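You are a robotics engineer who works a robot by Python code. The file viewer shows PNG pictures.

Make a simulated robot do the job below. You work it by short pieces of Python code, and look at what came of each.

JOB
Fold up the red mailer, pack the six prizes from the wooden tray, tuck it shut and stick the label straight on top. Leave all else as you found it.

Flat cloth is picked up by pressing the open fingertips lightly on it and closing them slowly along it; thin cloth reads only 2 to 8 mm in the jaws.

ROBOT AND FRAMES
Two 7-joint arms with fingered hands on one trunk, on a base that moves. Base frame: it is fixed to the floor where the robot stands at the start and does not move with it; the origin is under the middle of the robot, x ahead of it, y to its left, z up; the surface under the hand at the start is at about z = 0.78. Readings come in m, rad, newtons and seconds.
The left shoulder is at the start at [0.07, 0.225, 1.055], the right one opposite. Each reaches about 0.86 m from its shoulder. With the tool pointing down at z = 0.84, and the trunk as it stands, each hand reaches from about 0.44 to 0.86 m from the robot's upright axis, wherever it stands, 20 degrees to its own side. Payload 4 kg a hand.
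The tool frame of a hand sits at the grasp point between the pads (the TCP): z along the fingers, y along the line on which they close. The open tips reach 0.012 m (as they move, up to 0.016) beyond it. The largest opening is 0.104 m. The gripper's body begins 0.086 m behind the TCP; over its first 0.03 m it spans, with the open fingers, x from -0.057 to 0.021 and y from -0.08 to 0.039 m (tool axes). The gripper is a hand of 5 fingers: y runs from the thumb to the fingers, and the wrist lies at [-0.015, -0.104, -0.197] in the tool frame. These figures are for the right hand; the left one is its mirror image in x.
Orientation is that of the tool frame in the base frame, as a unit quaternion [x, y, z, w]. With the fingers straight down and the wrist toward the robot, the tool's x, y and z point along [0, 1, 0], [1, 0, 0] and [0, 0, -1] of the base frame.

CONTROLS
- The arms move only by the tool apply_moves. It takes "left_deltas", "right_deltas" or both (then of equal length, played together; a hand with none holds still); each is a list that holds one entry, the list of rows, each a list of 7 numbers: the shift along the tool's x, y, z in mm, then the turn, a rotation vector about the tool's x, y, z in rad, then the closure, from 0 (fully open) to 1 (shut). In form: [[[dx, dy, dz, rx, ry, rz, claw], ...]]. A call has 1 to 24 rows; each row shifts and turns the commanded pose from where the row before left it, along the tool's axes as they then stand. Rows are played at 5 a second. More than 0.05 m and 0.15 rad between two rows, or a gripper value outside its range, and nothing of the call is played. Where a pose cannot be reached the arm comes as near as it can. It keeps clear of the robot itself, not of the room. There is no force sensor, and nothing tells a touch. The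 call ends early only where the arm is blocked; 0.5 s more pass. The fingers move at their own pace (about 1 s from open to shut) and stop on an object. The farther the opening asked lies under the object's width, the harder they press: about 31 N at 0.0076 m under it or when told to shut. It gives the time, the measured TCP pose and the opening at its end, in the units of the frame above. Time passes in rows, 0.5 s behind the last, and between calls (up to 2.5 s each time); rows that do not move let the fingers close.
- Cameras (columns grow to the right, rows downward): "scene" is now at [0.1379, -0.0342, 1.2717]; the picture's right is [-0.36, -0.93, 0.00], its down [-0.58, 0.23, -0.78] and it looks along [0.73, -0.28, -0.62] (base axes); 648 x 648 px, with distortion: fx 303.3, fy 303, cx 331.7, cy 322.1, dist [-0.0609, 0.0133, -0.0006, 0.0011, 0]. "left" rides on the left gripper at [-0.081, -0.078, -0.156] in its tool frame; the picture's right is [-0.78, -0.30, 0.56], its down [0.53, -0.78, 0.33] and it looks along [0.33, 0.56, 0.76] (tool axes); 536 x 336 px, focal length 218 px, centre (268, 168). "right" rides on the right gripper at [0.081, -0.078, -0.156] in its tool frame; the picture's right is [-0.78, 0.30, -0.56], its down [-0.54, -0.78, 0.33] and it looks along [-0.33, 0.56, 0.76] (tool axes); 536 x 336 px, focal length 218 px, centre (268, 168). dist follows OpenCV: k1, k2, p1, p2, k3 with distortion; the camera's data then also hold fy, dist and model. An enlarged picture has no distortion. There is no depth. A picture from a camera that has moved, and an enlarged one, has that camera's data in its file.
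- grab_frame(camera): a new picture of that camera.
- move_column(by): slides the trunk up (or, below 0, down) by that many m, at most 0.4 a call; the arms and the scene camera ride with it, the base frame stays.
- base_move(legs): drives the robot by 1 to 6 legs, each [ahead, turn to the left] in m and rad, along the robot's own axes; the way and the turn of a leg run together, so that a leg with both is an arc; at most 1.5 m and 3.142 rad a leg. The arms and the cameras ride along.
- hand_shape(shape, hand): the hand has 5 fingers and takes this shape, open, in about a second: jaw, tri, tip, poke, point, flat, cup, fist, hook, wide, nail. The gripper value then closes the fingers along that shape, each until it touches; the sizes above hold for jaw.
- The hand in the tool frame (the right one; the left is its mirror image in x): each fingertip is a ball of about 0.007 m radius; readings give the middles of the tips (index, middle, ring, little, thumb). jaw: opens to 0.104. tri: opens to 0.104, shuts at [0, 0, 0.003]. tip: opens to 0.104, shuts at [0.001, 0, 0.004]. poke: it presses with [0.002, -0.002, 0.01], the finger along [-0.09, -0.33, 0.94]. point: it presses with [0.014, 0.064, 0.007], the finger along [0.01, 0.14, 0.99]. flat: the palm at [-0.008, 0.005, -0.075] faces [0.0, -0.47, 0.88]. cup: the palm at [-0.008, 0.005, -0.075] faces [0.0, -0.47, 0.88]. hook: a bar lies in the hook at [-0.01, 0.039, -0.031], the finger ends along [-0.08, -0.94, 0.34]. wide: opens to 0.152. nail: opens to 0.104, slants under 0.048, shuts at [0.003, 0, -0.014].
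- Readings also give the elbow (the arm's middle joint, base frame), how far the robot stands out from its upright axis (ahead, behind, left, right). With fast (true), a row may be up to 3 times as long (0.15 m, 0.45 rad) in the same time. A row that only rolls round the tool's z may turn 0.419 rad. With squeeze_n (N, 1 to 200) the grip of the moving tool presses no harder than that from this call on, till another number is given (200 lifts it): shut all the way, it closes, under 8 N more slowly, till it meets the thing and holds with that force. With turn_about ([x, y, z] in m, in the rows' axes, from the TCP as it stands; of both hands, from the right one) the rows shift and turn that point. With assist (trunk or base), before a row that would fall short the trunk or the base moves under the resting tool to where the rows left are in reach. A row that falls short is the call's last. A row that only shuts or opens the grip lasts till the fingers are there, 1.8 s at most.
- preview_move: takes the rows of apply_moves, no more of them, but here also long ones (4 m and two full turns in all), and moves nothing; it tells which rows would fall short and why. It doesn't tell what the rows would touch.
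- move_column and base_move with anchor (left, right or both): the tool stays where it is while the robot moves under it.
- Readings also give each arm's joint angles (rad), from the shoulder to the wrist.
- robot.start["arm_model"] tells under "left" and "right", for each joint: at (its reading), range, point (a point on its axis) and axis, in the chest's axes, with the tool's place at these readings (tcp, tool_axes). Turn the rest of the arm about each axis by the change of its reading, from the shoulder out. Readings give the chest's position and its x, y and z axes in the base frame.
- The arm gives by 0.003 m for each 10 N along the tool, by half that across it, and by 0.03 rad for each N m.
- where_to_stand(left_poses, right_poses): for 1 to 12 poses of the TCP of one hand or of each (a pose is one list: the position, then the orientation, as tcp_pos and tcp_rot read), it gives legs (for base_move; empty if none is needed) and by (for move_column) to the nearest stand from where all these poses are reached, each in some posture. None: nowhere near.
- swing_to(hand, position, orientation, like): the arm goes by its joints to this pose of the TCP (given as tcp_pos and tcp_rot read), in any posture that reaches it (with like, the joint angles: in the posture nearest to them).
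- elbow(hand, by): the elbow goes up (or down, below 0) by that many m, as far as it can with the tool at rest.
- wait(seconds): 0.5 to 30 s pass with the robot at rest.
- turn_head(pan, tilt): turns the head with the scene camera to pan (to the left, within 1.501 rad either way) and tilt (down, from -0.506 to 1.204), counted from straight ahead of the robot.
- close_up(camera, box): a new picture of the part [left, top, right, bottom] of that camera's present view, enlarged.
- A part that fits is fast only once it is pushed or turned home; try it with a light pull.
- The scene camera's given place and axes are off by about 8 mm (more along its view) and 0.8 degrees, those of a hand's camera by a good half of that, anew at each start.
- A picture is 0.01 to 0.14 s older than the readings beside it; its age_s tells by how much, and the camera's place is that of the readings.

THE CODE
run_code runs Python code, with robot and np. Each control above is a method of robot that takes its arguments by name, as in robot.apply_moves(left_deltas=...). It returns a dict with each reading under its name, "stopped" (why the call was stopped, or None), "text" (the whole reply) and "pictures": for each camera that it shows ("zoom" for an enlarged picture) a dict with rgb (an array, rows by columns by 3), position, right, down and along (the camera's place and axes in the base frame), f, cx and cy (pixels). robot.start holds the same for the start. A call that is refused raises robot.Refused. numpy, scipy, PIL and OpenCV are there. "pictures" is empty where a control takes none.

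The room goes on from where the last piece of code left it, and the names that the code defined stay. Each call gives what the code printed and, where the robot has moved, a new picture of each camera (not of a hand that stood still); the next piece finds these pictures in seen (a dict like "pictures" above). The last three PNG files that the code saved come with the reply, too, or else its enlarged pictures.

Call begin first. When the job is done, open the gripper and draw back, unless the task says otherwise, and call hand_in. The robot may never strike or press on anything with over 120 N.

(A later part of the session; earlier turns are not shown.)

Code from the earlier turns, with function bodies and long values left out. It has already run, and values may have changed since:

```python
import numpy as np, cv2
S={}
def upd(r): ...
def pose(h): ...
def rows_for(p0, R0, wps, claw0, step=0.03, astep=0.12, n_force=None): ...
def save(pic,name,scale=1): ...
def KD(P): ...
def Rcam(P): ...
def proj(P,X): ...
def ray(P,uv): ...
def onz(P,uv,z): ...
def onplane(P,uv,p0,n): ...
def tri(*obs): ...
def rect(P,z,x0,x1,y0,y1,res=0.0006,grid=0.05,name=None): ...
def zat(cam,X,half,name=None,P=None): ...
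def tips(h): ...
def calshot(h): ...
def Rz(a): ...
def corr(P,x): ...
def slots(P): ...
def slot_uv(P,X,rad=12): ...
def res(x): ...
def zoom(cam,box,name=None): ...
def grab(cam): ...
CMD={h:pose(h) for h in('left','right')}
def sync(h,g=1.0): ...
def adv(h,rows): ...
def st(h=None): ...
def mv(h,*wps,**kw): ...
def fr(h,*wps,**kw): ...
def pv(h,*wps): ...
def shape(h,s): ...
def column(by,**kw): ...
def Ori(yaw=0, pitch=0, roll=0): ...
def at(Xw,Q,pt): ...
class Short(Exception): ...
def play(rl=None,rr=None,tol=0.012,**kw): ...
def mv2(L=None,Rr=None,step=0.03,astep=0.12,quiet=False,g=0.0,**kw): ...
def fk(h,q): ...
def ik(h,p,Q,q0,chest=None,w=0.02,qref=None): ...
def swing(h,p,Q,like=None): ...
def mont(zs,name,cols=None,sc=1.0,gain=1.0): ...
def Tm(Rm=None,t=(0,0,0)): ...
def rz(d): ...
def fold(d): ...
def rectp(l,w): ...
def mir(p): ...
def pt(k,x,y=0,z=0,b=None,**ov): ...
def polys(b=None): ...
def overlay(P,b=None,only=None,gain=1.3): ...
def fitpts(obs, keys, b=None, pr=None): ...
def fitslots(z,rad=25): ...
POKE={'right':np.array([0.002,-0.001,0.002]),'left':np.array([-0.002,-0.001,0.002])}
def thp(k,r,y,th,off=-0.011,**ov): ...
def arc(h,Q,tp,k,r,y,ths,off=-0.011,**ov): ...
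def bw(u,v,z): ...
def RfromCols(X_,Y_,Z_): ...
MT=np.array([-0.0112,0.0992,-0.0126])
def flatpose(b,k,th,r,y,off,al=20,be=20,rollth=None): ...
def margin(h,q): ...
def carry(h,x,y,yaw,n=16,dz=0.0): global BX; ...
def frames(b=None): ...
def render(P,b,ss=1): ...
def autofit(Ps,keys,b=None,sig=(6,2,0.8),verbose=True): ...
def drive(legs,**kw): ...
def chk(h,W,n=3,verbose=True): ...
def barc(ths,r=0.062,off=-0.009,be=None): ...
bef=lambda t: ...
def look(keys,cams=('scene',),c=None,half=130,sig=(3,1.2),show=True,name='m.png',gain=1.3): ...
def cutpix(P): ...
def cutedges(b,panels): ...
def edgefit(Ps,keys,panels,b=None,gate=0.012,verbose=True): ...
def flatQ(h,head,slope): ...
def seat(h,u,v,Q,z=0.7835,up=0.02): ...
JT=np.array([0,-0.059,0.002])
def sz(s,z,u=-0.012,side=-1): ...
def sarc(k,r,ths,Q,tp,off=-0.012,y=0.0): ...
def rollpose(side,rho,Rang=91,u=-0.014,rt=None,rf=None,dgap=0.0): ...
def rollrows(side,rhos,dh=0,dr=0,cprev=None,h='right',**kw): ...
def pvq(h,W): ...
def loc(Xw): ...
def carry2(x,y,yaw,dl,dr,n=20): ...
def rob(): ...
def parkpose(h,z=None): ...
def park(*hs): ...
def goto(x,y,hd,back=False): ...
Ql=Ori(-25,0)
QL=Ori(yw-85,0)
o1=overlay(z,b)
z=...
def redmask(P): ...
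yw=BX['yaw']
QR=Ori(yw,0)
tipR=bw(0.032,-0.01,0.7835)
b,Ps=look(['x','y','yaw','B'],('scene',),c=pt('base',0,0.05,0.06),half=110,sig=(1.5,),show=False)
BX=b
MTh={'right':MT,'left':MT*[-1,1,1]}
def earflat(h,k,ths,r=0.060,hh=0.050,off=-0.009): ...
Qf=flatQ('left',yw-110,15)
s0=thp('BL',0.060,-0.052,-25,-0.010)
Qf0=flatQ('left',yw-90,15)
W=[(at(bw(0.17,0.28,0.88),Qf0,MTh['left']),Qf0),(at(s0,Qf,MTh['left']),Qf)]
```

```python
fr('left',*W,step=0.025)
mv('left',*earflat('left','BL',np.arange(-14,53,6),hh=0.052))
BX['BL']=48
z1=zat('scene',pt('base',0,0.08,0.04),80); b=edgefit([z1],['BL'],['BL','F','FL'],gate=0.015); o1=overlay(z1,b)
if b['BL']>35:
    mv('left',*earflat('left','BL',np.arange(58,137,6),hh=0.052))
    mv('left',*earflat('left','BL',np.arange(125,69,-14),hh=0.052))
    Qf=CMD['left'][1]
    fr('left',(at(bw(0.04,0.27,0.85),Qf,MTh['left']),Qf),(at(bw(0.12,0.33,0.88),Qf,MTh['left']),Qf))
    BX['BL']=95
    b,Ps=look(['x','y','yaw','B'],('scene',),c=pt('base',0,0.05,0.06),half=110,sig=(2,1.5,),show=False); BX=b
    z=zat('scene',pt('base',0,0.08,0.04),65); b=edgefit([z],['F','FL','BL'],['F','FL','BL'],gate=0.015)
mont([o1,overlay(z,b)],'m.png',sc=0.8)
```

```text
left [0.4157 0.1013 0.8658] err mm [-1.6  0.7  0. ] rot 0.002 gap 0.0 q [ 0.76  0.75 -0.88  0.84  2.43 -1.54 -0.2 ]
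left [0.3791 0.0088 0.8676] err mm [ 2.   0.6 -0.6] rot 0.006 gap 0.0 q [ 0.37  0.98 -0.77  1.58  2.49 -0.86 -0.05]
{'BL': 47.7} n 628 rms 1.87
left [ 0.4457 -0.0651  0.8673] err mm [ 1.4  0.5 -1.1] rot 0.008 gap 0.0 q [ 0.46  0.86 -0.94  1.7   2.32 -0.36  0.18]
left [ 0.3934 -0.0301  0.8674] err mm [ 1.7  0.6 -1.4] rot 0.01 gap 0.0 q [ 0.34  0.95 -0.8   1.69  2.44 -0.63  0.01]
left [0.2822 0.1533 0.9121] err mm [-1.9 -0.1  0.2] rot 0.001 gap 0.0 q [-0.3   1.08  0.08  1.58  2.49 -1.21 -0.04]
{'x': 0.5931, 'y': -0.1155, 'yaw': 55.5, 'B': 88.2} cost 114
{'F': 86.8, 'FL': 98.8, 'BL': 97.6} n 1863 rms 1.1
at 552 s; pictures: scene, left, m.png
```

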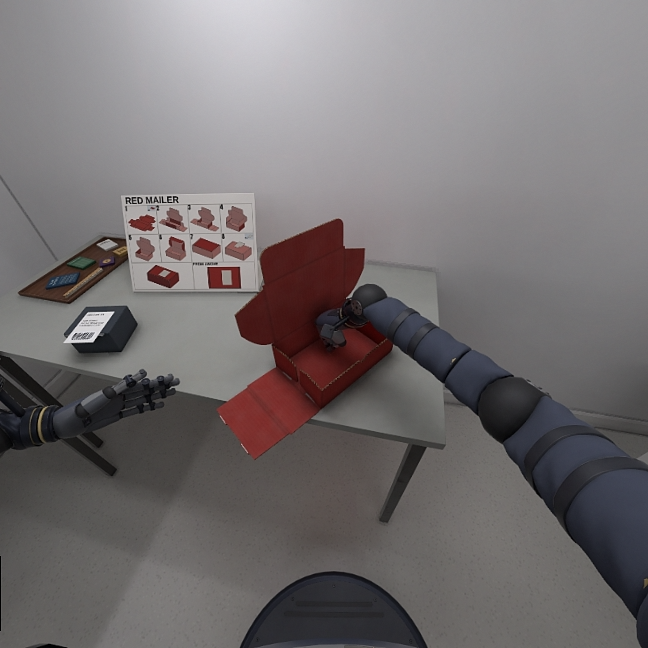

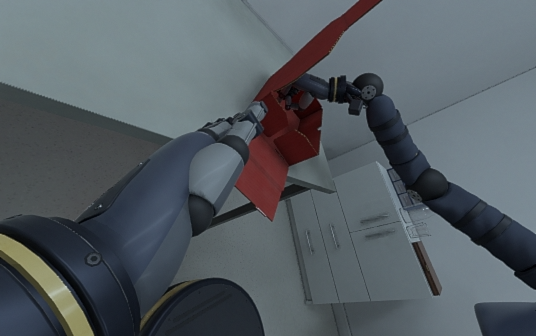

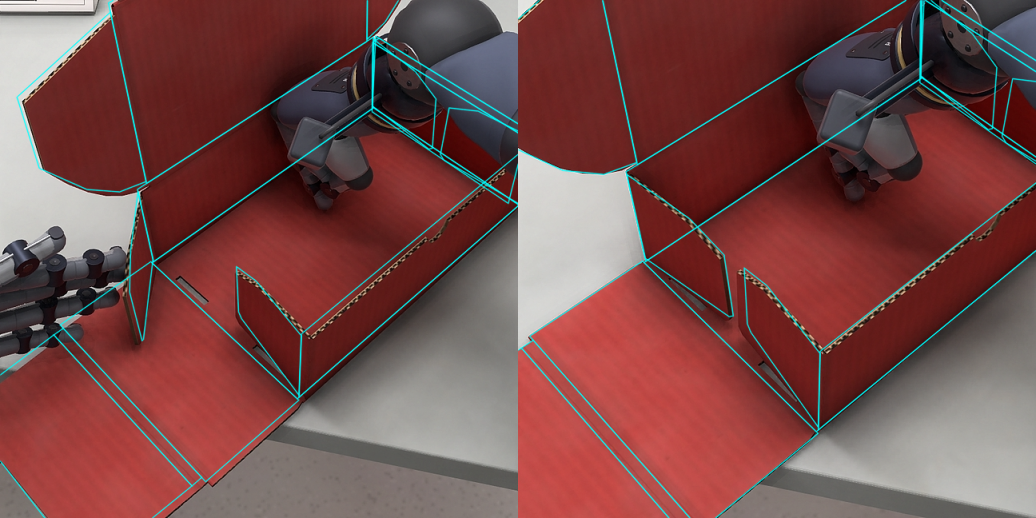

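```python
BX=b; yw=BX['yaw']
mv('right',(at(tipR+[0,0,0.004],Ori(yw,0),POKE['right']),Ori(yw,0)),quiet=True)
QR=Ori(yw,8); seat('right',0.005,-0.048,QR,z=0.783)
shape('left','jaw'); Qj=Ori(yw-90,70); hv=Ori(yw-90,0).apply([0,1,0])
W=[(at(sz(-0.22,0.05,side=1),Qj,JT),Qj),(at(sz(-0.20,-0.018,side=1),Qj,JT),Qj),(at(sz(-0.15,-0.018,side=1),Qj,JT),Qj)]
t=pvq('left',W); print(t); assert 'every' in t
fr('left',W[0],W[1]); mv('left',W[2],step=0.015)
mv('left',*sarc('L',0.150,np.arange(3,60,4),Qj,JT,y=0.012),*sarc('L',0.150,np.arange(62,91,4),Qj,JT,off=-0.010,y=0.012))
mv('left',*sarc('L',0.150,np.arange(82,33,-8),Qj,JT,off=-0.012,y=0.012))
mv('left',(CMD['left'][0]+Qj.apply([0,0,-0.04]),Qj),quiet=True)
BX.update(L=57)
b,Ps=look(['x','y','yaw','L'],('scene',),c=pt('base',0,0.08,0.06),half=100,sig=(4,1.5,)); BX=b
```

```text
right [ 0.6376 -0.1381  0.7923] err mm [0.1 1.  7.2] rot 0.011 gap 0.0 q [ 0.91  0.28 -0.99  1.09  1.   -0.78 -0.2 ]
every row is in reach
left [0.3366 0.0474 0.8212] err mm [ 2.6 -0.7  0.1] rot 0.009 gap 0.1015 q [-0.32  0.22  0.27  1.64  2.29 -1.15 -1.92]
left [0.3756 0.0202 0.8218] err mm [0.4 0.4 0.7] rot 0.004 gap 0.1015 q [-0.24  0.22  0.16  1.63  2.26 -1.04 -1.95]
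left [ 0.4911 -0.0588  0.9877] err mm [ 0.5  0.7 -1.4] rot 0.004 gap 0.0923 q [ 0.11  0.34 -0.2   1.91  1.9  -0.47 -1.36]
left [0.3889 0.0095 0.9127] err mm [-1.9  0.4 -0.4] rot 0.005 gap 0.0962 q [-0.25  0.3   0.12  1.91  2.2  -0.82 -1.7 ]
{'x': 0.6008, 'y': -0.109, 'yaw': 55.6, 'L': 49.9} cost 641
at 572 s; pictures: scene, right, left, m.png
```

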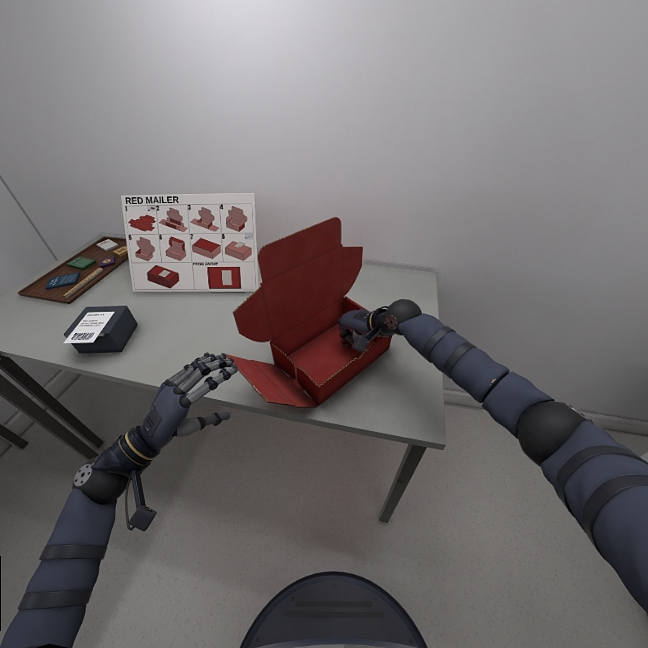

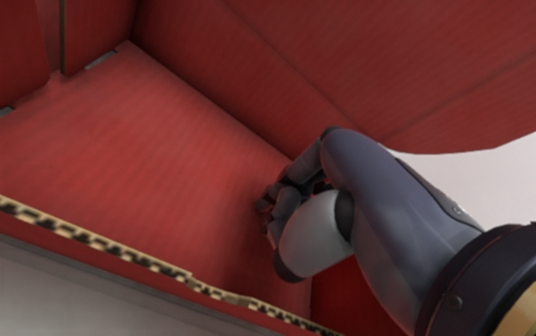

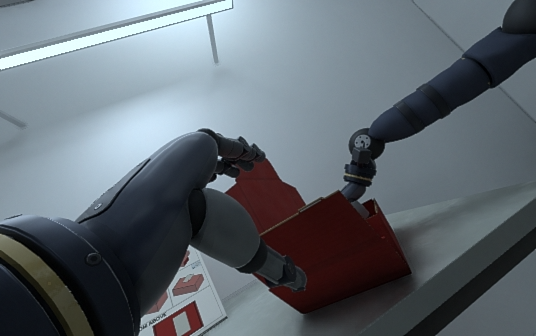

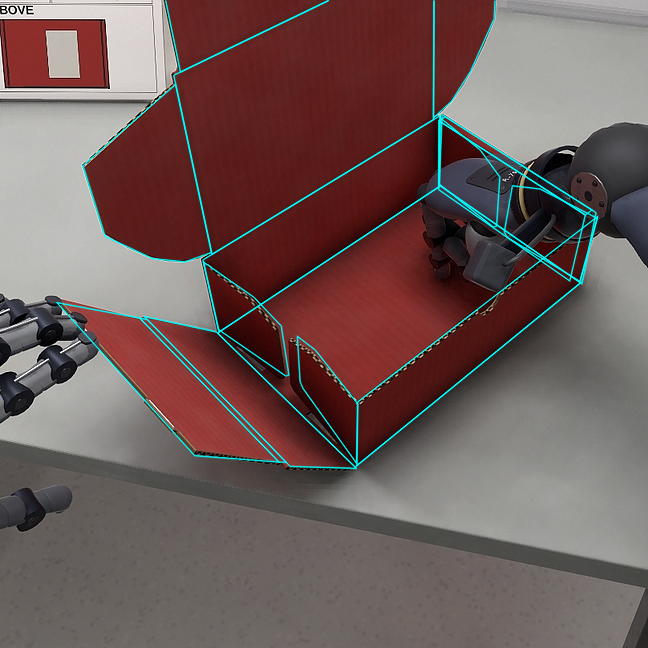

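```python
yw=BX['yaw']; hv=Ori(yw-90,0).apply([0,1,0])
p0,Q0_,c0,pch=rollpose(1,10); FT=np.array([0,(1-c0)*0.052+0.007,0.0035])
W=[(at(pt('L',0.148,0.014,-0.035,L=48),Q0_,FT),Q0_,c0)]
Wa=[(at(pt('L',0.148,0.014,-0.010,L=t),Q0_,FT),Q0_,c0,1) for t in range(46,87,5)]+[(p0,Q0_,c0,2)]
t=pvq('left',W+Wa); print(t); assert 'every' in t
fr('left',*W,step=0.02); mv('left',*Wa)
mv('left',*rollrows(1,[16,22,28,34],h='left'),astep=0.15)
W3=rollrows(1,list(range(40,181,7))+[180],h='left'); t=pvq('left',W3); print(t,S['left_elbow'])
if 'every' not in t:
    upd(robot.elbow(hand='left',by=-0.3)); st('left'); print(pvq('left',W3),S['left_elbow'])
BX.update(L=90,Lr=16,Li=16)
z=zat('scene',pt('base',0,0.09,0.07),80); save(overlay(z),'m.png')
```

```text
every row is in reach
left [0.3782 0.0253 0.8197] err mm [-0.1 -0.9 -0.7] rot 0.005 gap 0.0855 q [-0.16  0.13  0.22  1.42  2.4  -1.28 -2.09]
left [ 0.4864 -0.0434  0.8837] err mm [ 0.5  4.  -0.4] rot 0.005 gap 0.0849 q [ 0.04  0.02  0.06  1.46  2.25 -1.   -2.02]
left [ 0.4973 -0.0532  0.883 ] err mm [0.4 1.7 0.5] rot 0.005 gap 0.0859 q [ 0.05  0.22 -0.14  1.66  2.06 -0.65 -1.71]
every row is in reach [0.0125, 0.0631, 0.8539]
at 580 s; pictures: scene, left, m.png
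```

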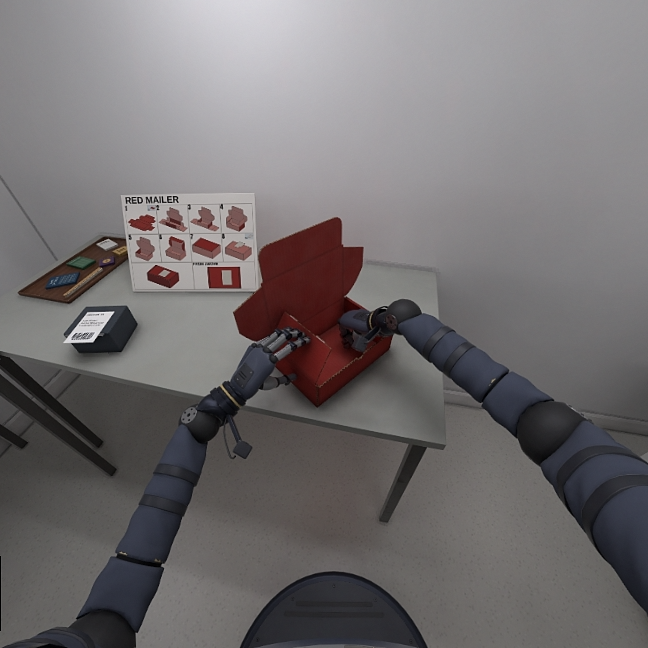

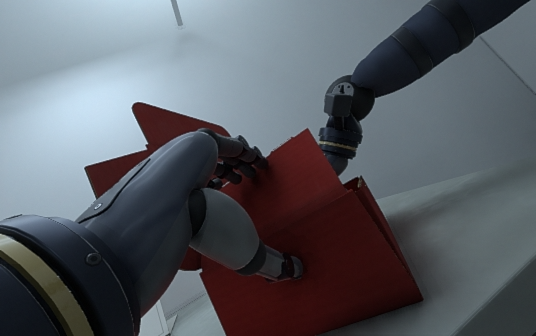

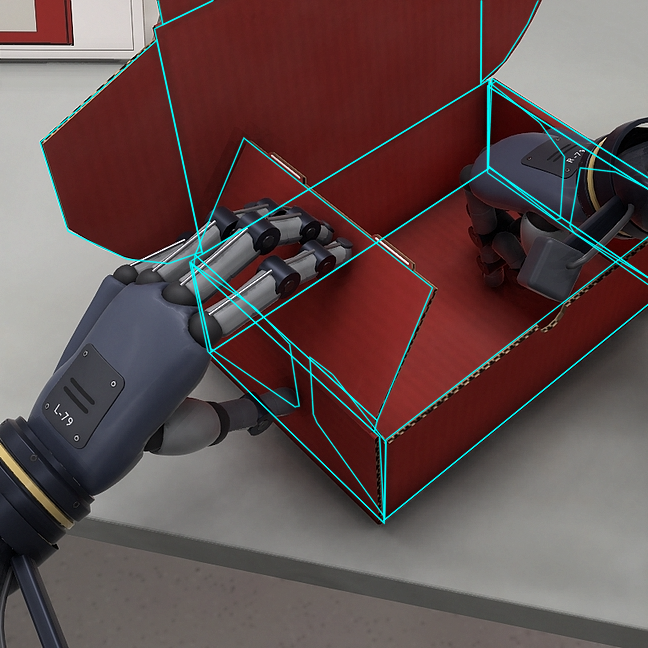

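```python
mv('left',*W3[:14],astep=0.15,squeeze_n=40)   # to 131
W4=[]
for rho,rt,rf in[(138,0.048,0.051),(145,0.043,0.053),(152,0.038,0.055),(159,0.034,0.056),(166,0.031,0.057),(173,0.030,0.057)]:
    p,Q,c,pch=rollpose(1,rho,rt=rt,rf=rf); W4.append((p,Q,c,1))
t=pvq('left',W4); print(t); assert 'every' in t
mv('left',*W4,(None,None,None,1),astep=0.15)
p,Q,c,pch=rollpose(1,180,rt=0.029,rf=0.057)
mv('left',(p,Q,0.86,2),(None,None,1.0,1),(None,None,None,4))
print(np.round(loc(tips('left')),4))
mv('left',(None,None,0.62,1),(None,None,None,2),quiet=True)
mv('left',(CMD['left'][0]+[0,0,0.04],None),step=0.01)
z=zat('left',pt('base',-0.08,0.12,0.05),90); zl=zat('right',pt('base',0,0.12,0.0),110)
mont([z,zl],'m.png',sc=1.2,gain=1.5)
```

```text
left [ 0.5093 -0.0611  0.8414] err mm [1.5 1.3 1.3] rot 0.005 gap 0.0492 q [ 0.62  0.46 -0.69  1.72  0.81 -1.14 -0.08]
every row is in reach
left [ 0.4983 -0.0551  0.815 ] err mm [ 1.8 -0.5  1.1] rot 0.005 gap 0.0255 q [ 0.7   0.42 -0.76  1.62  0.8  -1.31 -0.06]
left [ 0.4934 -0.0518  0.8134] err mm [-0.4  1.   1. ] rot 0.007 gap 0.0184 q [ 0.72  0.4  -0.78  1.6   0.8  -1.36 -0.06]
[[-0.0194  0.1076  0.0252]
 [-0.0021  0.1074  0.0273]
 [ 0.0138  0.1063  0.0291]
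 [ 0.0283  0.1031  0.041 ]
 [-0.0145  0.1325  0.0314]]
left [ 0.4933 -0.0504  0.8511] err mm [-0.5  2.4 -1.3] rot 0.003 gap 0.0367 q [ 0.77  0.41 -0.76  1.65  0.84 -1.45 -0.02]
at 591 s; pictures: scene, left, m.png
```

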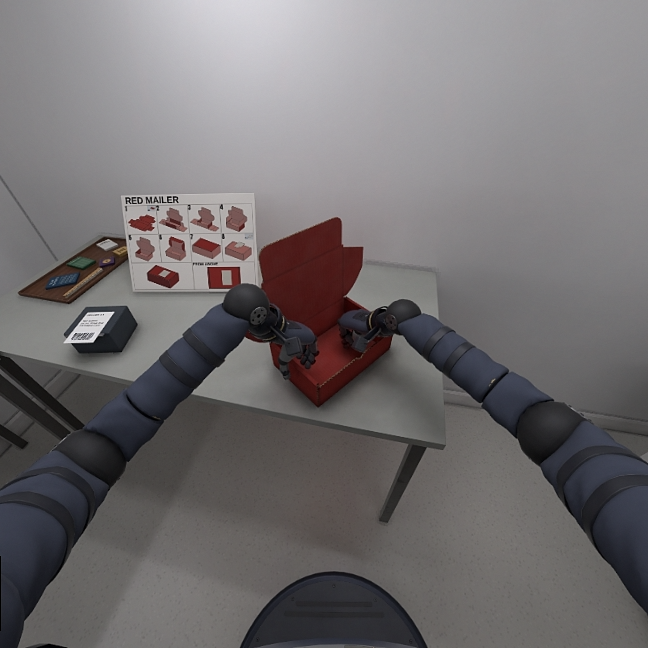

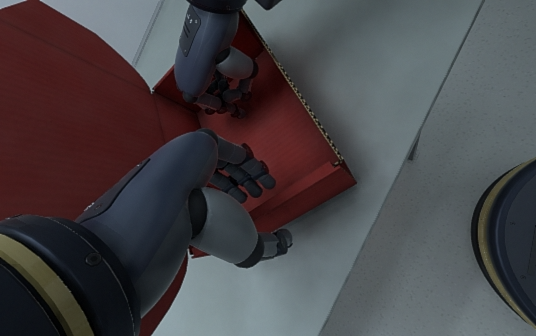

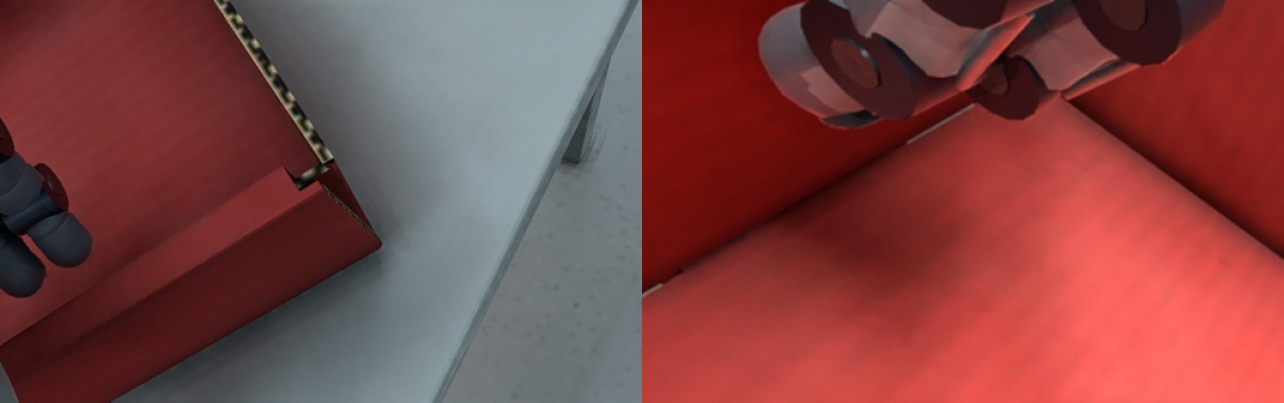

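```python
BX.update(L=90,Lr=90,Li=90,FL=90,BL=90,FR=90,BR=90)
mv('right',(CMD['right'][0]+[0,0,0.13],Ori(yw,0)),quiet=True); shape('right','jaw')
b,Ps=look(['x','y','yaw','B'],('scene',),c=pt('base',0,0.0,0.08),half=120,sig=(3,1.5,),show=False); BX=b; yw=BX['yaw']
gr=pt('F',0.055,0.05,-0.0015); Qr=Ori(yw,0); gl=sz(0.003,0.055,u=-0.02,side=1); Ql=Ori(yw-90,0)
mv2([(gl,Ql,0.62)],[(gr+[0,0,0.07],Qr,0.6)],quiet=True)
mv('right',(gr,Qr),step=0.015,quiet=True)
mv2([(None,None,1.0,1),(None,None,None,3)],[(None,None,1.0,1),(None,None,None,3)],squeeze_n=12,quiet=True)
carry2(0.58,-0.09,0,-45,-52)
mv2([(None,None,0.55,2),(CMD['left'][0]+[0,0,0.09],None)],[(None,None,0.55,2),(CMD['right'][0]+[0,0,0.09],None)],quiet=True)
fr('left',([0.45,0.14,0.96],Ori(-40,0)),quiet=True)
park('left','right')
b,Ps=look(['x','y','yaw','B'],('scene',),c=pt('base',0,0.0,0.10),half=110,sig=(8,3,1.5,)); BX=b; BX=edgefit(Ps,['F'],['F'])
```

```text
{'x': 0.5996, 'y': -0.1096, 'yaw': 55.6, 'B': 88.5} cost 423
every row is in reach | every row is in reach
left [0.5605 0.0317 0.8378] err mm [ 0.5  0.2 -0.2] rot 0.022 gap 0.0036 q [ 1.03  0.33 -0.72  0.84  1.39 -1.5  -1.35]
right [ 0.4954 -0.1388  0.8383] err mm [1.4 1.2 0.5] rot 0.008 gap 0.0 q [ 0.76  0.2  -1.05  1.73  0.15 -1.7   1.18]
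{'x': 0.5779, 'y': -0.0895, 'yaw': -0.3, 'B': 88.5} cost 674
{'F': 86.3} n 297 rms 0.76
at 612 s; pictures: scene, right, left, m.png
```

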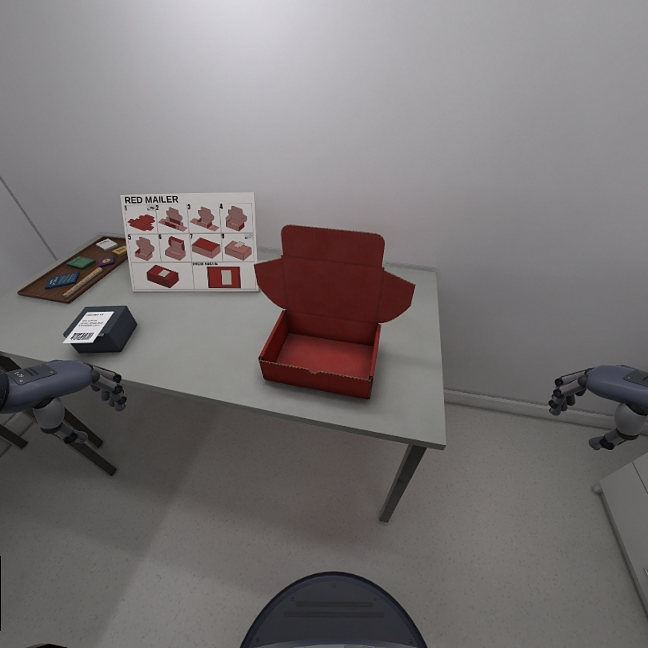

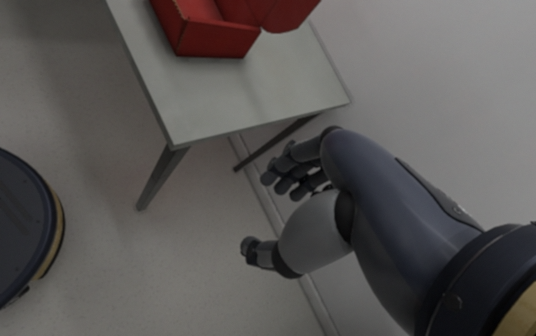

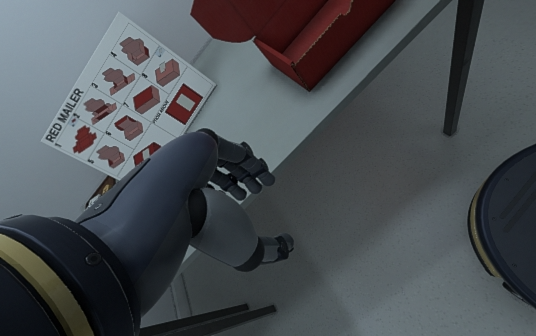

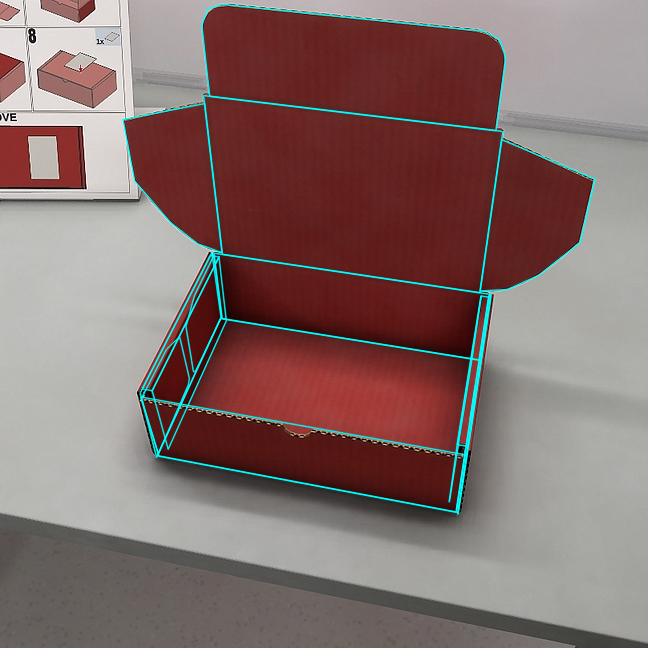

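```python
goto(-0.02,0.22,15)
upd(robot.turn_head(pan=0.5,tilt=0.7))
fr('left',(parkpose('left')[0]+[-0.15,0.05,-0.05],None),quiet=True) if False else None
P=grab('scene'); PT=P
rect(P,0.78,-0.3,1.15,0.0,1.3,res=0.0015,grid=0.1,name='r1.png');
```

```text
[[0.0, 1.34], [0.47, 0.0], [0.0, -1.29]]
base [-0.0169, 0.2231, 0.241] chest [-0.0143, 0.2253, 1.1745]
at 623 s; pictures: scene, right, left, r1.png
```

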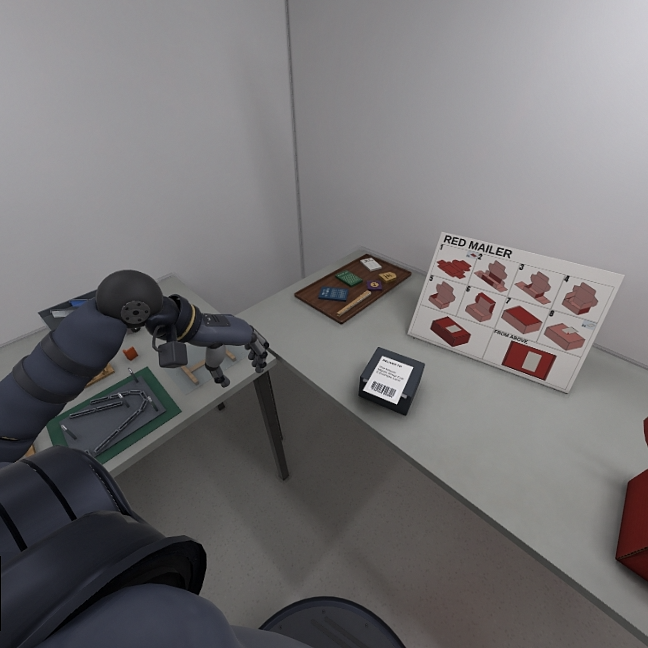

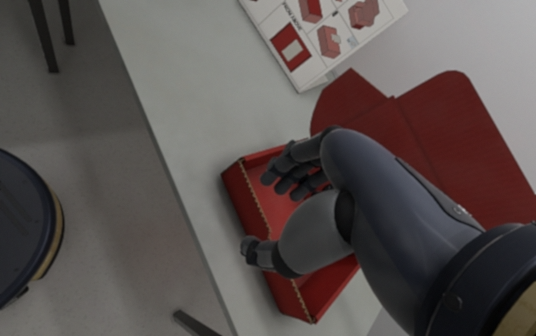

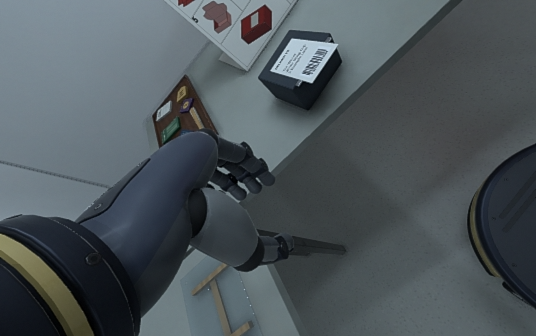

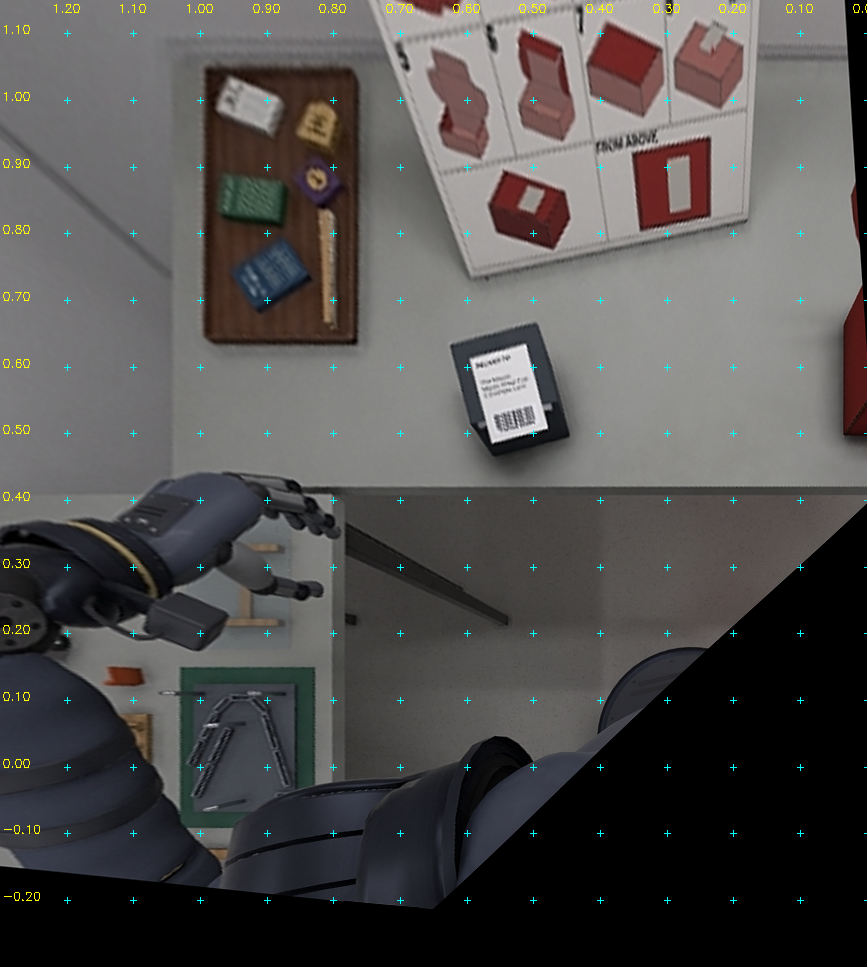

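```python
def relpose(h,xy,yaw,z,pitch=0):
    x,y,a=rob(); return np.array([x,y,z])+Rz(a).apply([xy[0],xy[1],0]),Ori(np.degrees(a)+yaw,pitch)
W=[relpose('right',(0.10,-0.50),-35,0.97)]; t=pvq('right',W); print(t); assert 'every' in t
fr('right',*W)
TA=zat('scene',[0.84,0.88,0.79],70)
goto(0.20,0.47,22)
upd(robot.turn_head(pan=0.2,tilt=0.62))
P=grab('scene'); TB=zat('scene',[0.84,0.88,0.79],95,P=P)
T1=zat('scene',[0.74,0.87,0.79],52,P=P); T2=zat('scene',[0.94,0.87,0.79],52,P=P)
mont([T1,T2],'m.png',gain=1.5); st()
```

```text
right hand would fall short: row 1, 2 (row 1: joint 4 at its end (1 is at the shoulder); short by 0.072 m and 0.244 rad; another posture of 
Traceback (most recent call last):
  File "code99", line 4, in <module>
    W=[relpose('right',(0.10,-0.50),-35,0.97)]; t=pvq('right',W); print(t); assert 'every' in t
                                                                                   ^^^^^^^^^^^^
AssertionError
at 623 s; pictures: scene
```

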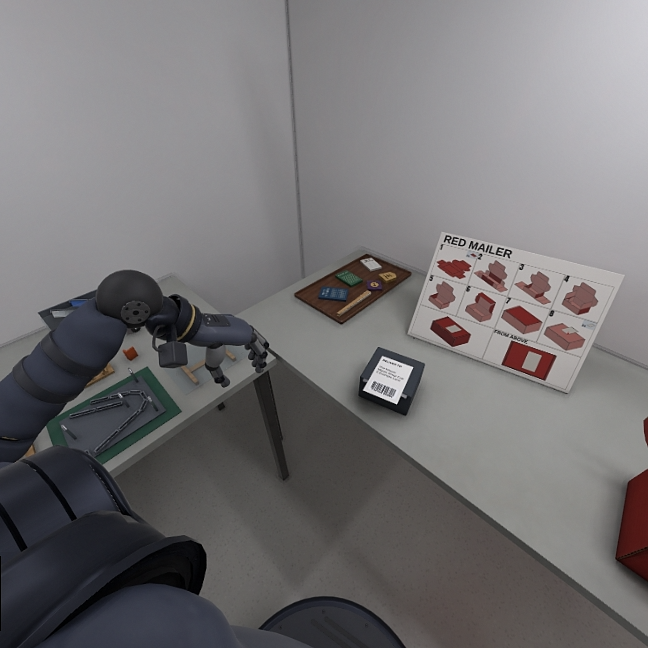

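```python
done=False
for xy,yaw,zz in[((0.0,-0.50),-20,0.93),((0.03,-0.52),-35,0.92),((0.05,-0.52),0,0.93),((0.10,-0.52),-10,0.92)]:
    W=[relpose('right',(0.30,-0.50),10,0.94),relpose('right',xy,yaw,zz)]; t=pvq('right',W); print(xy,t[:60])
    if 'every' in t: fr('right',*W); done=True; break
assert done
TA=zat('scene',[0.84,0.88,0.79],70)
goto(0.20,0.47,22)
upd(robot.turn_head(pan=0.2,tilt=0.62))
P=grab('scene'); TB=zat('scene',[0.84,0.88,0.79],95,P=P)
T1=zat('scene',[0.74,0.87,0.79],52,P=P); T2=zat('scene',[0.94,0.87,0.79],52,P=P)
mont([T1,T2],'m.png',gain=1.5); st()
```

```text
(0.0, -0.5) right hand would fall short: row 2, 3 (row 2: joint 2 at its
(0.03, -0.52) right hand would fall short: row 2 (row 2: joint 2 at its en
(0.05, -0.52) right hand would fall short: row 2 (row 2: joint 2, 5 at its
(0.1, -0.52) right hand would fall short: row 2 (row 2: joint 2, 5 at its
Traceback (most recent call last):
  File "code100", line 6, in <module>
    assert done
           ^^^^
AssertionError
at 623 s; pictures: scene
```

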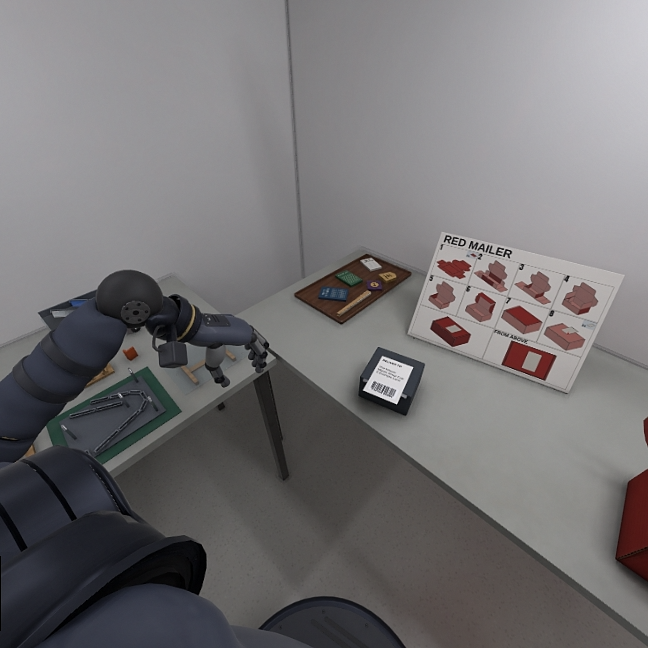

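```python
done=False
for xy,yaw,zz,pc in[((0.45,-0.33),15,1.25,55),((0.48,-0.36),10,1.25,45),((0.45,-0.40),10,1.22,40)]:
    W=[relpose('right',(0.42,-0.38),15,1.05,15),relpose('right',xy,yaw,zz,pc)]; t=pvq('right',W); print(xy,t[:60])
    if 'every' in t: fr('right',*W); done=True; break
assert done
print(S['right_elbow'])
TA=zat('scene',[0.84,0.88,0.79],70)
goto(0.20,0.47,22)
upd(robot.turn_head(pan=0.2,tilt=0.62))
P=grab('scene'); TB=zat('scene',[0.84,0.88,0.79],95,P=P)
T1=zat('scene',[0.74,0.87,0.79],52,P=P); T2=zat('scene',[0.94,0.87,0.79],52,P=P)
mont([T1,T2],'m.png',gain=1.5); st()
```

```text
(0.45, -0.33) every row is in reach
right [0.5022 0.0135 1.2511] err mm [-0.2 -0.8  1.1] rot 0.007 gap 0.0458 q [ 1.35  1.95 -0.96  2.41  0.93 -0.32  0.98]
[0.0858, -0.3008, 1.2109]
[[0.0, 0.61], [0.33, 0.0], [0.0, -0.47]]
base [0.1999, 0.4691, 0.391] chest [0.2002, 0.4692, 1.1743]
left [0.3958 0.9404 0.9682] err mm [-0.2 -0.2  0.3] rot 0.003 gap 0.0443 q [-0.44  1.    0.74  2.37  1.35 -1.44 -0.02]
right [0.7407 0.3347 1.2511] err mm [0.  0.1 0. ] rot 0.006 gap 0.0458 q [ 1.35  1.95 -0.95  2.41  0.93 -0.32  0.98]
at 632 s; pictures: scene, right, left, m.png
```

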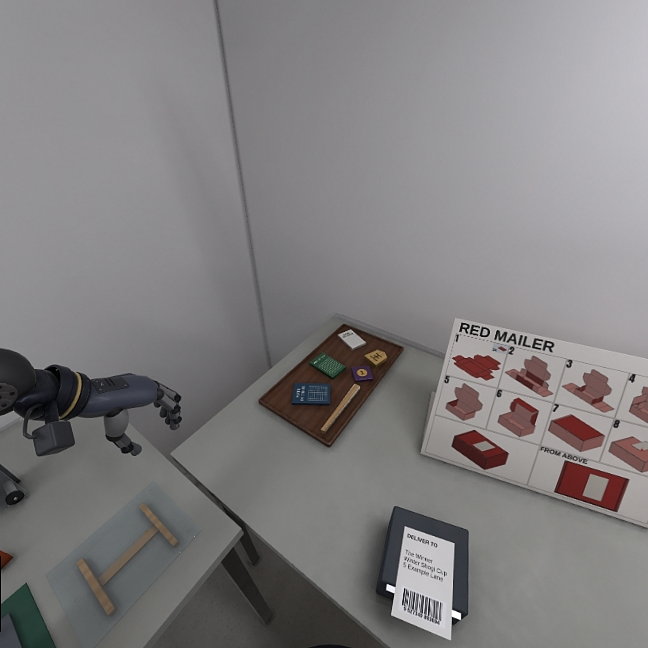

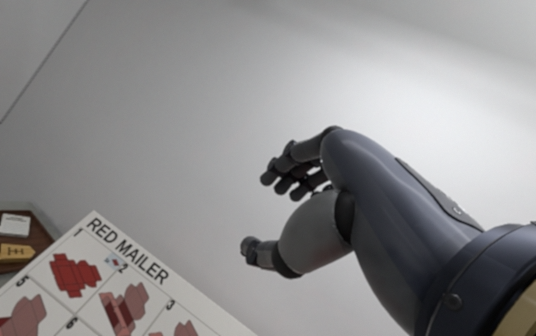

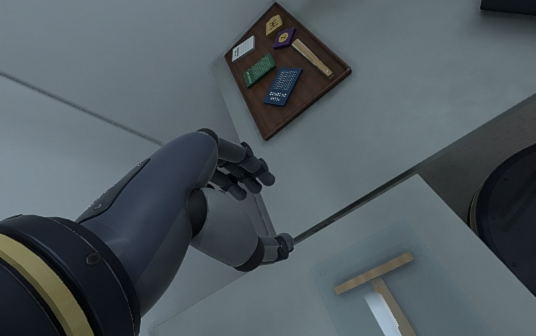

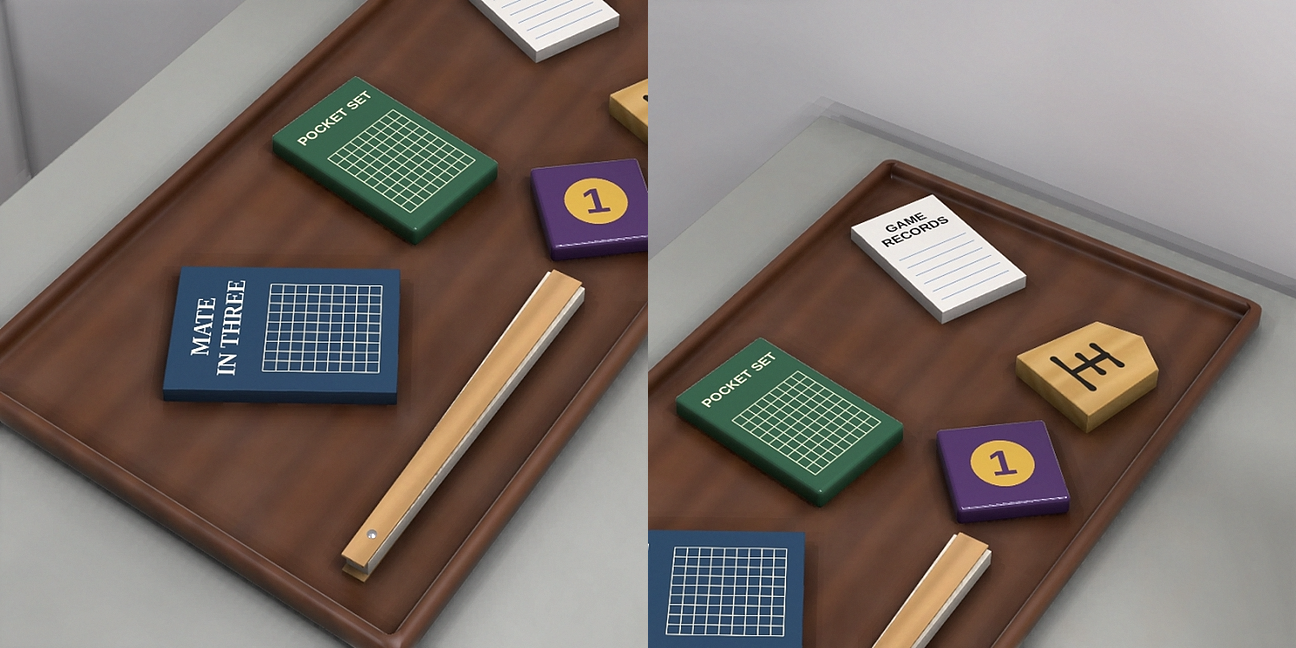

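```python
W=[([0.55,0.98,0.96],Ori(10,5)),([0.72,0.98,0.93],Ori(20,8))]; t=pvq('left',W); print(t); assert 'every' in t
fr('left',*W)
H1=zat('left',[0.78,0.87,0.79],150); H2=zat('left',[0.93,0.87,0.79],85)
mont([H1,H2],'m.png',sc=1.5,gain=1.8); print(H1['rgb'].shape,H2['rgb'].shape)
```

```text
every row is in reach
left [0.7208 0.9818 0.9282] err mm [ 0.8  1.8 -1.8] rot 0.006 gap 0.0443 q [ 0.82  0.64 -0.56  1.55  0.6  -1.25  0.42]
(336, 536, 3) (336, 536, 3)
at 635 s; pictures: scene, left, m.png
```

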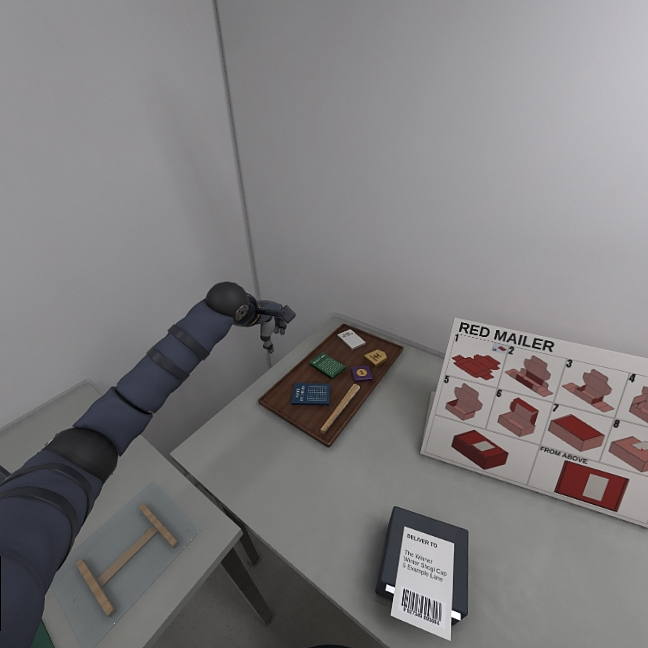

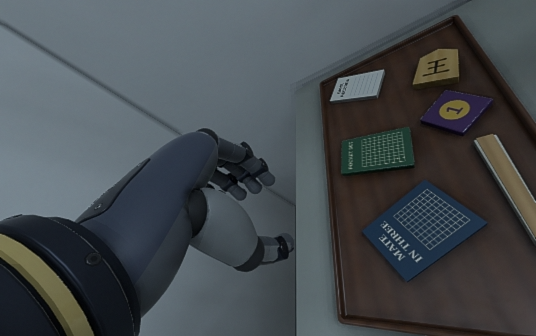

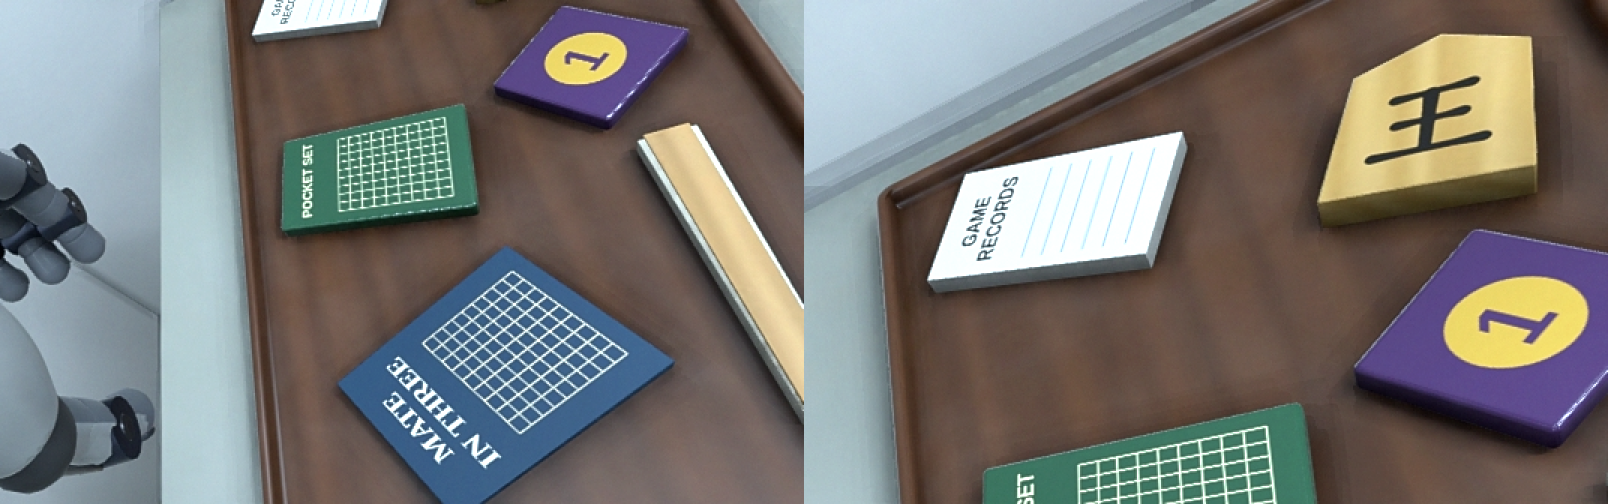

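```python
t1=lambda u,v:(T1,(u,v)); t2=lambda u,v:(T2,(u-648,v)); h1=lambda u,v:(H1,(u/1.5,v/1.5)); h2=lambda u,v:(H2,((u-804)/1.5,v/1.5))
PR={'book':[(t1(181,267),h1(339,383)),(t1(399,269),h1(504,247)),(t1(397,393),h1(673,361))],
'set':[(t1(357,77),h1(284,141)),(t1(497,163),h1(463,104)),(t1(415,231),h1(477,203)),(t1(273,138),h1(282,229))],
'pad':[(t2(934,194),h2(964,172)),(t2(1026,276),h2(1183,131)),(t2(943,312),h2(1146,254)),(t2(851,228),h2(928,279)),(t2(943,323),h2(1151,268))],
'king':[(t2(1017,358),h2(1318,204)),(t2(1087,414),h2(1535,165)),(t2(1157,371),h2(1531,36)),(t2(1143,337),h2(1441,34)),(t2(1095,320),h2(1353,77)),(t2(1087,432),h2(1536,192))],
'medal':[(t2(936,429),h1(495,86)),(t2(1046,421),h1(565,6)),(t2(1069,498),h1(688,29)),(t2(955,510),h1(608,118))],
'fan':[(t1(553,270),h1(643,135)),(t1(583,284),h1(688,124))]}
for k,v in PR.items():
    o=[tri(*c) for c in v]; print(k,[np.round(x[0],3).tolist() for x in o],[x[1][0] for x in o])
for zt in (0.797,):
    a=rect(T1,zt,0.62,0.90,0.75,1.0,res=0.0005,grid=0.02); b_=rect(T2,zt,0.80,1.06,0.75,1.0,res=0.0005,grid=0.02)
    mont([a[40:],b_],'m.png',gain=1.3)
```

```text
book [[0.728, 0.939, 0.793], [0.78, 0.862, 0.793], [0.725, 0.825, 0.793]] [0.0003, 0.0, 0.0002]
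set [[0.875, 0.95, 0.79], [0.857, 0.859, 0.796], [0.802, 0.867, 0.796], [0.817, 0.958, 0.79]] [0.0008, 0.0008, 0.0011, 0.0001]
pad [[1.02, 0.941, 0.791], [0.984, 0.866, 0.794], [0.938, 0.886, 0.793], [0.969, 0.96, 0.792], [0.938, 0.887, 0.785]] [0.0014, 0.0012, 0.0006, 0.0012, 0.0005]
king [[0.926, 0.839, 0.796], [0.907, 0.793, 0.799], [0.953, 0.78, 0.798], [0.971, 0.796, 0.797], [0.967, 0.819, 0.8], [0.908, 0.792, 0.787]] [0.001, 0.0007, 0.0016, 0.0011, 0.0011, 0.0007]
medal [[0.861, 0.845, 0.798], [0.896, 0.808, 0.795], [0.86, 0.776, 0.796], [0.826, 0.813, 0.797]] [0.0003, 0.0004, 0.001, 0.0017]
fan [[0.815, 0.805, 0.797], [0.816, 0.791, 0.796]] [0.0009, 0.0006]
at 635 s; pictures: m.png
```

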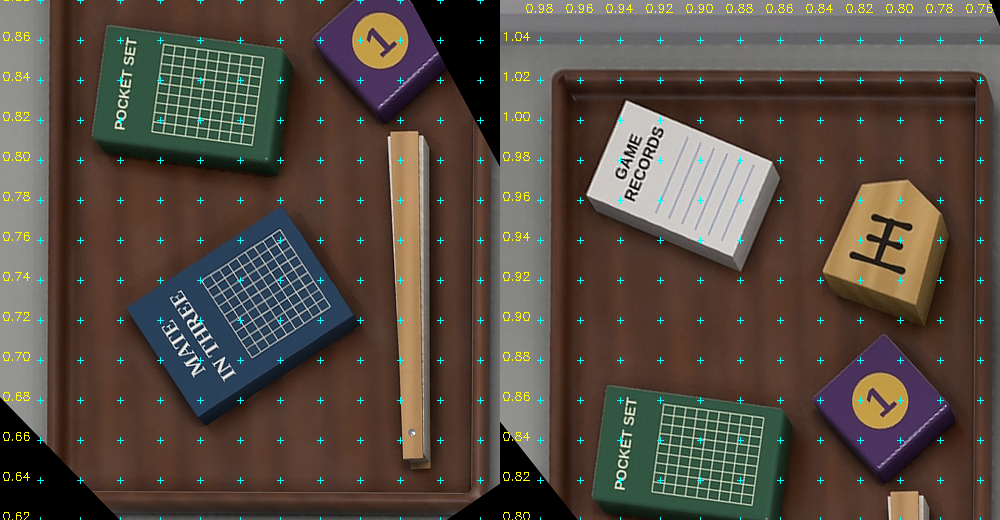

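```python
def corners(k,zt,n): return np.array([np.mean([onz(P_,[uv],zt)[0] for P_,uv in c],axis=0) for c in PR[k][:n]])
IT={}
def ang(v): return float(np.degrees(np.arctan2(v[1],v[0])))
c=corners('book',0.7935,3); IT['book']=dict(c=(c[0]+c[2])/2,yaw=ang(c[1]-c[2]),w=np.linalg.norm(c[1]-c[2]),h=0.009)
c=corners('set',0.796,4); IT['set']=dict(c=c.mean(0),yaw=ang(c[0]+c[1]-c[2]-c[3]),w=np.linalg.norm(c[0]+c[1]-c[2]-c[3])/2+0.002,h=0.011)
c=corners('pad',0.793,4); IT['pad']=dict(c=c.mean(0),yaw=ang(c[0]+c[1]-c[2]-c[3]),w=np.linalg.norm(c[0]+c[1]-c[2]-c[3])/2,h=0.008)
c=corners('king',0.798,5); m=(c[0]+c[1])/2; IT['king']=dict(c=(m+c[3])/2,yaw=ang(c[3]-m),w=np.linalg.norm(c[3]-m),h=0.013)
c=corners('medal',0.797,4); IT['medal']=dict(c=c.mean(0),yaw=ang(c[0]+c[1]-c[2]-c[3]),w=np.linalg.norm(c[0]+c[1]-c[2]-c[3])/2+0.002,h=0.012)
c=corners('fan',0.797,2).mean(0); e=onz(T1,[(342,554),(366,568)],0.797).mean(0); IT['fan']=dict(c=0.55*c+0.45*e,yaw=ang(c-e)-90,w=0.016,h=0.012); print(np.linalg.norm(c-e))
for k,v in IT.items(): print(k,np.round(v['c'],4),round(v['yaw'],1),round(v['w'],4))
def ikat(h,p,Q,stand,q0,zc=1.175):
    old=(S['chest position'],S['chest axes']); a=np.radians(stand[2])
    S['chest position']=[stand[0],stand[1],zc]; S['chest axes']=[[np.cos(a),np.sin(a),0]]
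    try: return ik(h,p,Q,q0)
    finally: S['chest position'],S['chest axes']=old
STT=(0.27,0.51,-8); STB=(0.08,0.30,-42)
for k,v in IT.items():
    q,e,a,pts=ikat('left',v['c'],Ori(v['yaw'],0),STT,[1,0.6,-1,1.5,1,-1.1,0.3]); print(k,np.round(q,2),round(e,3),round(margin('left',q),2))
for yaw in(-90,0):
    q,e,a,pts=ikat('left',bw(0,-0.04,0.80),Ori(yaw,0),STB,[1,0.6,-1,1.5,1,-1.1,0.3]); print(yaw,np.round(q,2),round(e,3),np.round(pts[3],2))
save(np.zeros((8,8,3)),'m.png')
```

```text
0.16381427551667563
book [0.7268 0.8818 0.7935] 33.9 0.0661
set [0.8352 0.9068 0.796 ] -7.4 0.0588
pad [0.9768 0.913  0.793 ] -22.5 0.0525
king [0.9433 0.8054 0.798 ] -19.9 0.0582
medal [0.8602 0.8101 0.797 ] 41.8 0.0499
fan [0.7411 0.7955 0.797 ] -88.4 0.016
book [ 0.58  1.47 -1.21  2.15  0.41 -1.17  1.81] 0.0 0.36
set [ 0.66  1.39 -1.11  1.68  1.03 -0.56  0.53] 0.0 0.84
pad [ 0.84  0.86 -0.71  0.85  1.4  -0.88 -0.57] 0.0 0.82
king [ 0.8   0.95 -0.93  1.33  1.12 -0.8   0.07] 0.0 1.19
medal [ 0.61  0.92 -0.84  1.75  0.39 -1.52  1.52] 0.0 0.49
fan [ 0.42  1.23 -0.72  1.67  1.87 -1.1  -1.3 ] 0.0 0.84
-90 [ 1.02  0.25 -1.1   1.07  1.06 -0.92 -0.18] 0.0 [0.53 0.28 1.01]
0 [ 1.07 -0.07 -1.22  0.89  0.3  -1.56  1.63] 0.0 [0.47 0.2  1.02]
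at 635 s; pictures: m.png
```

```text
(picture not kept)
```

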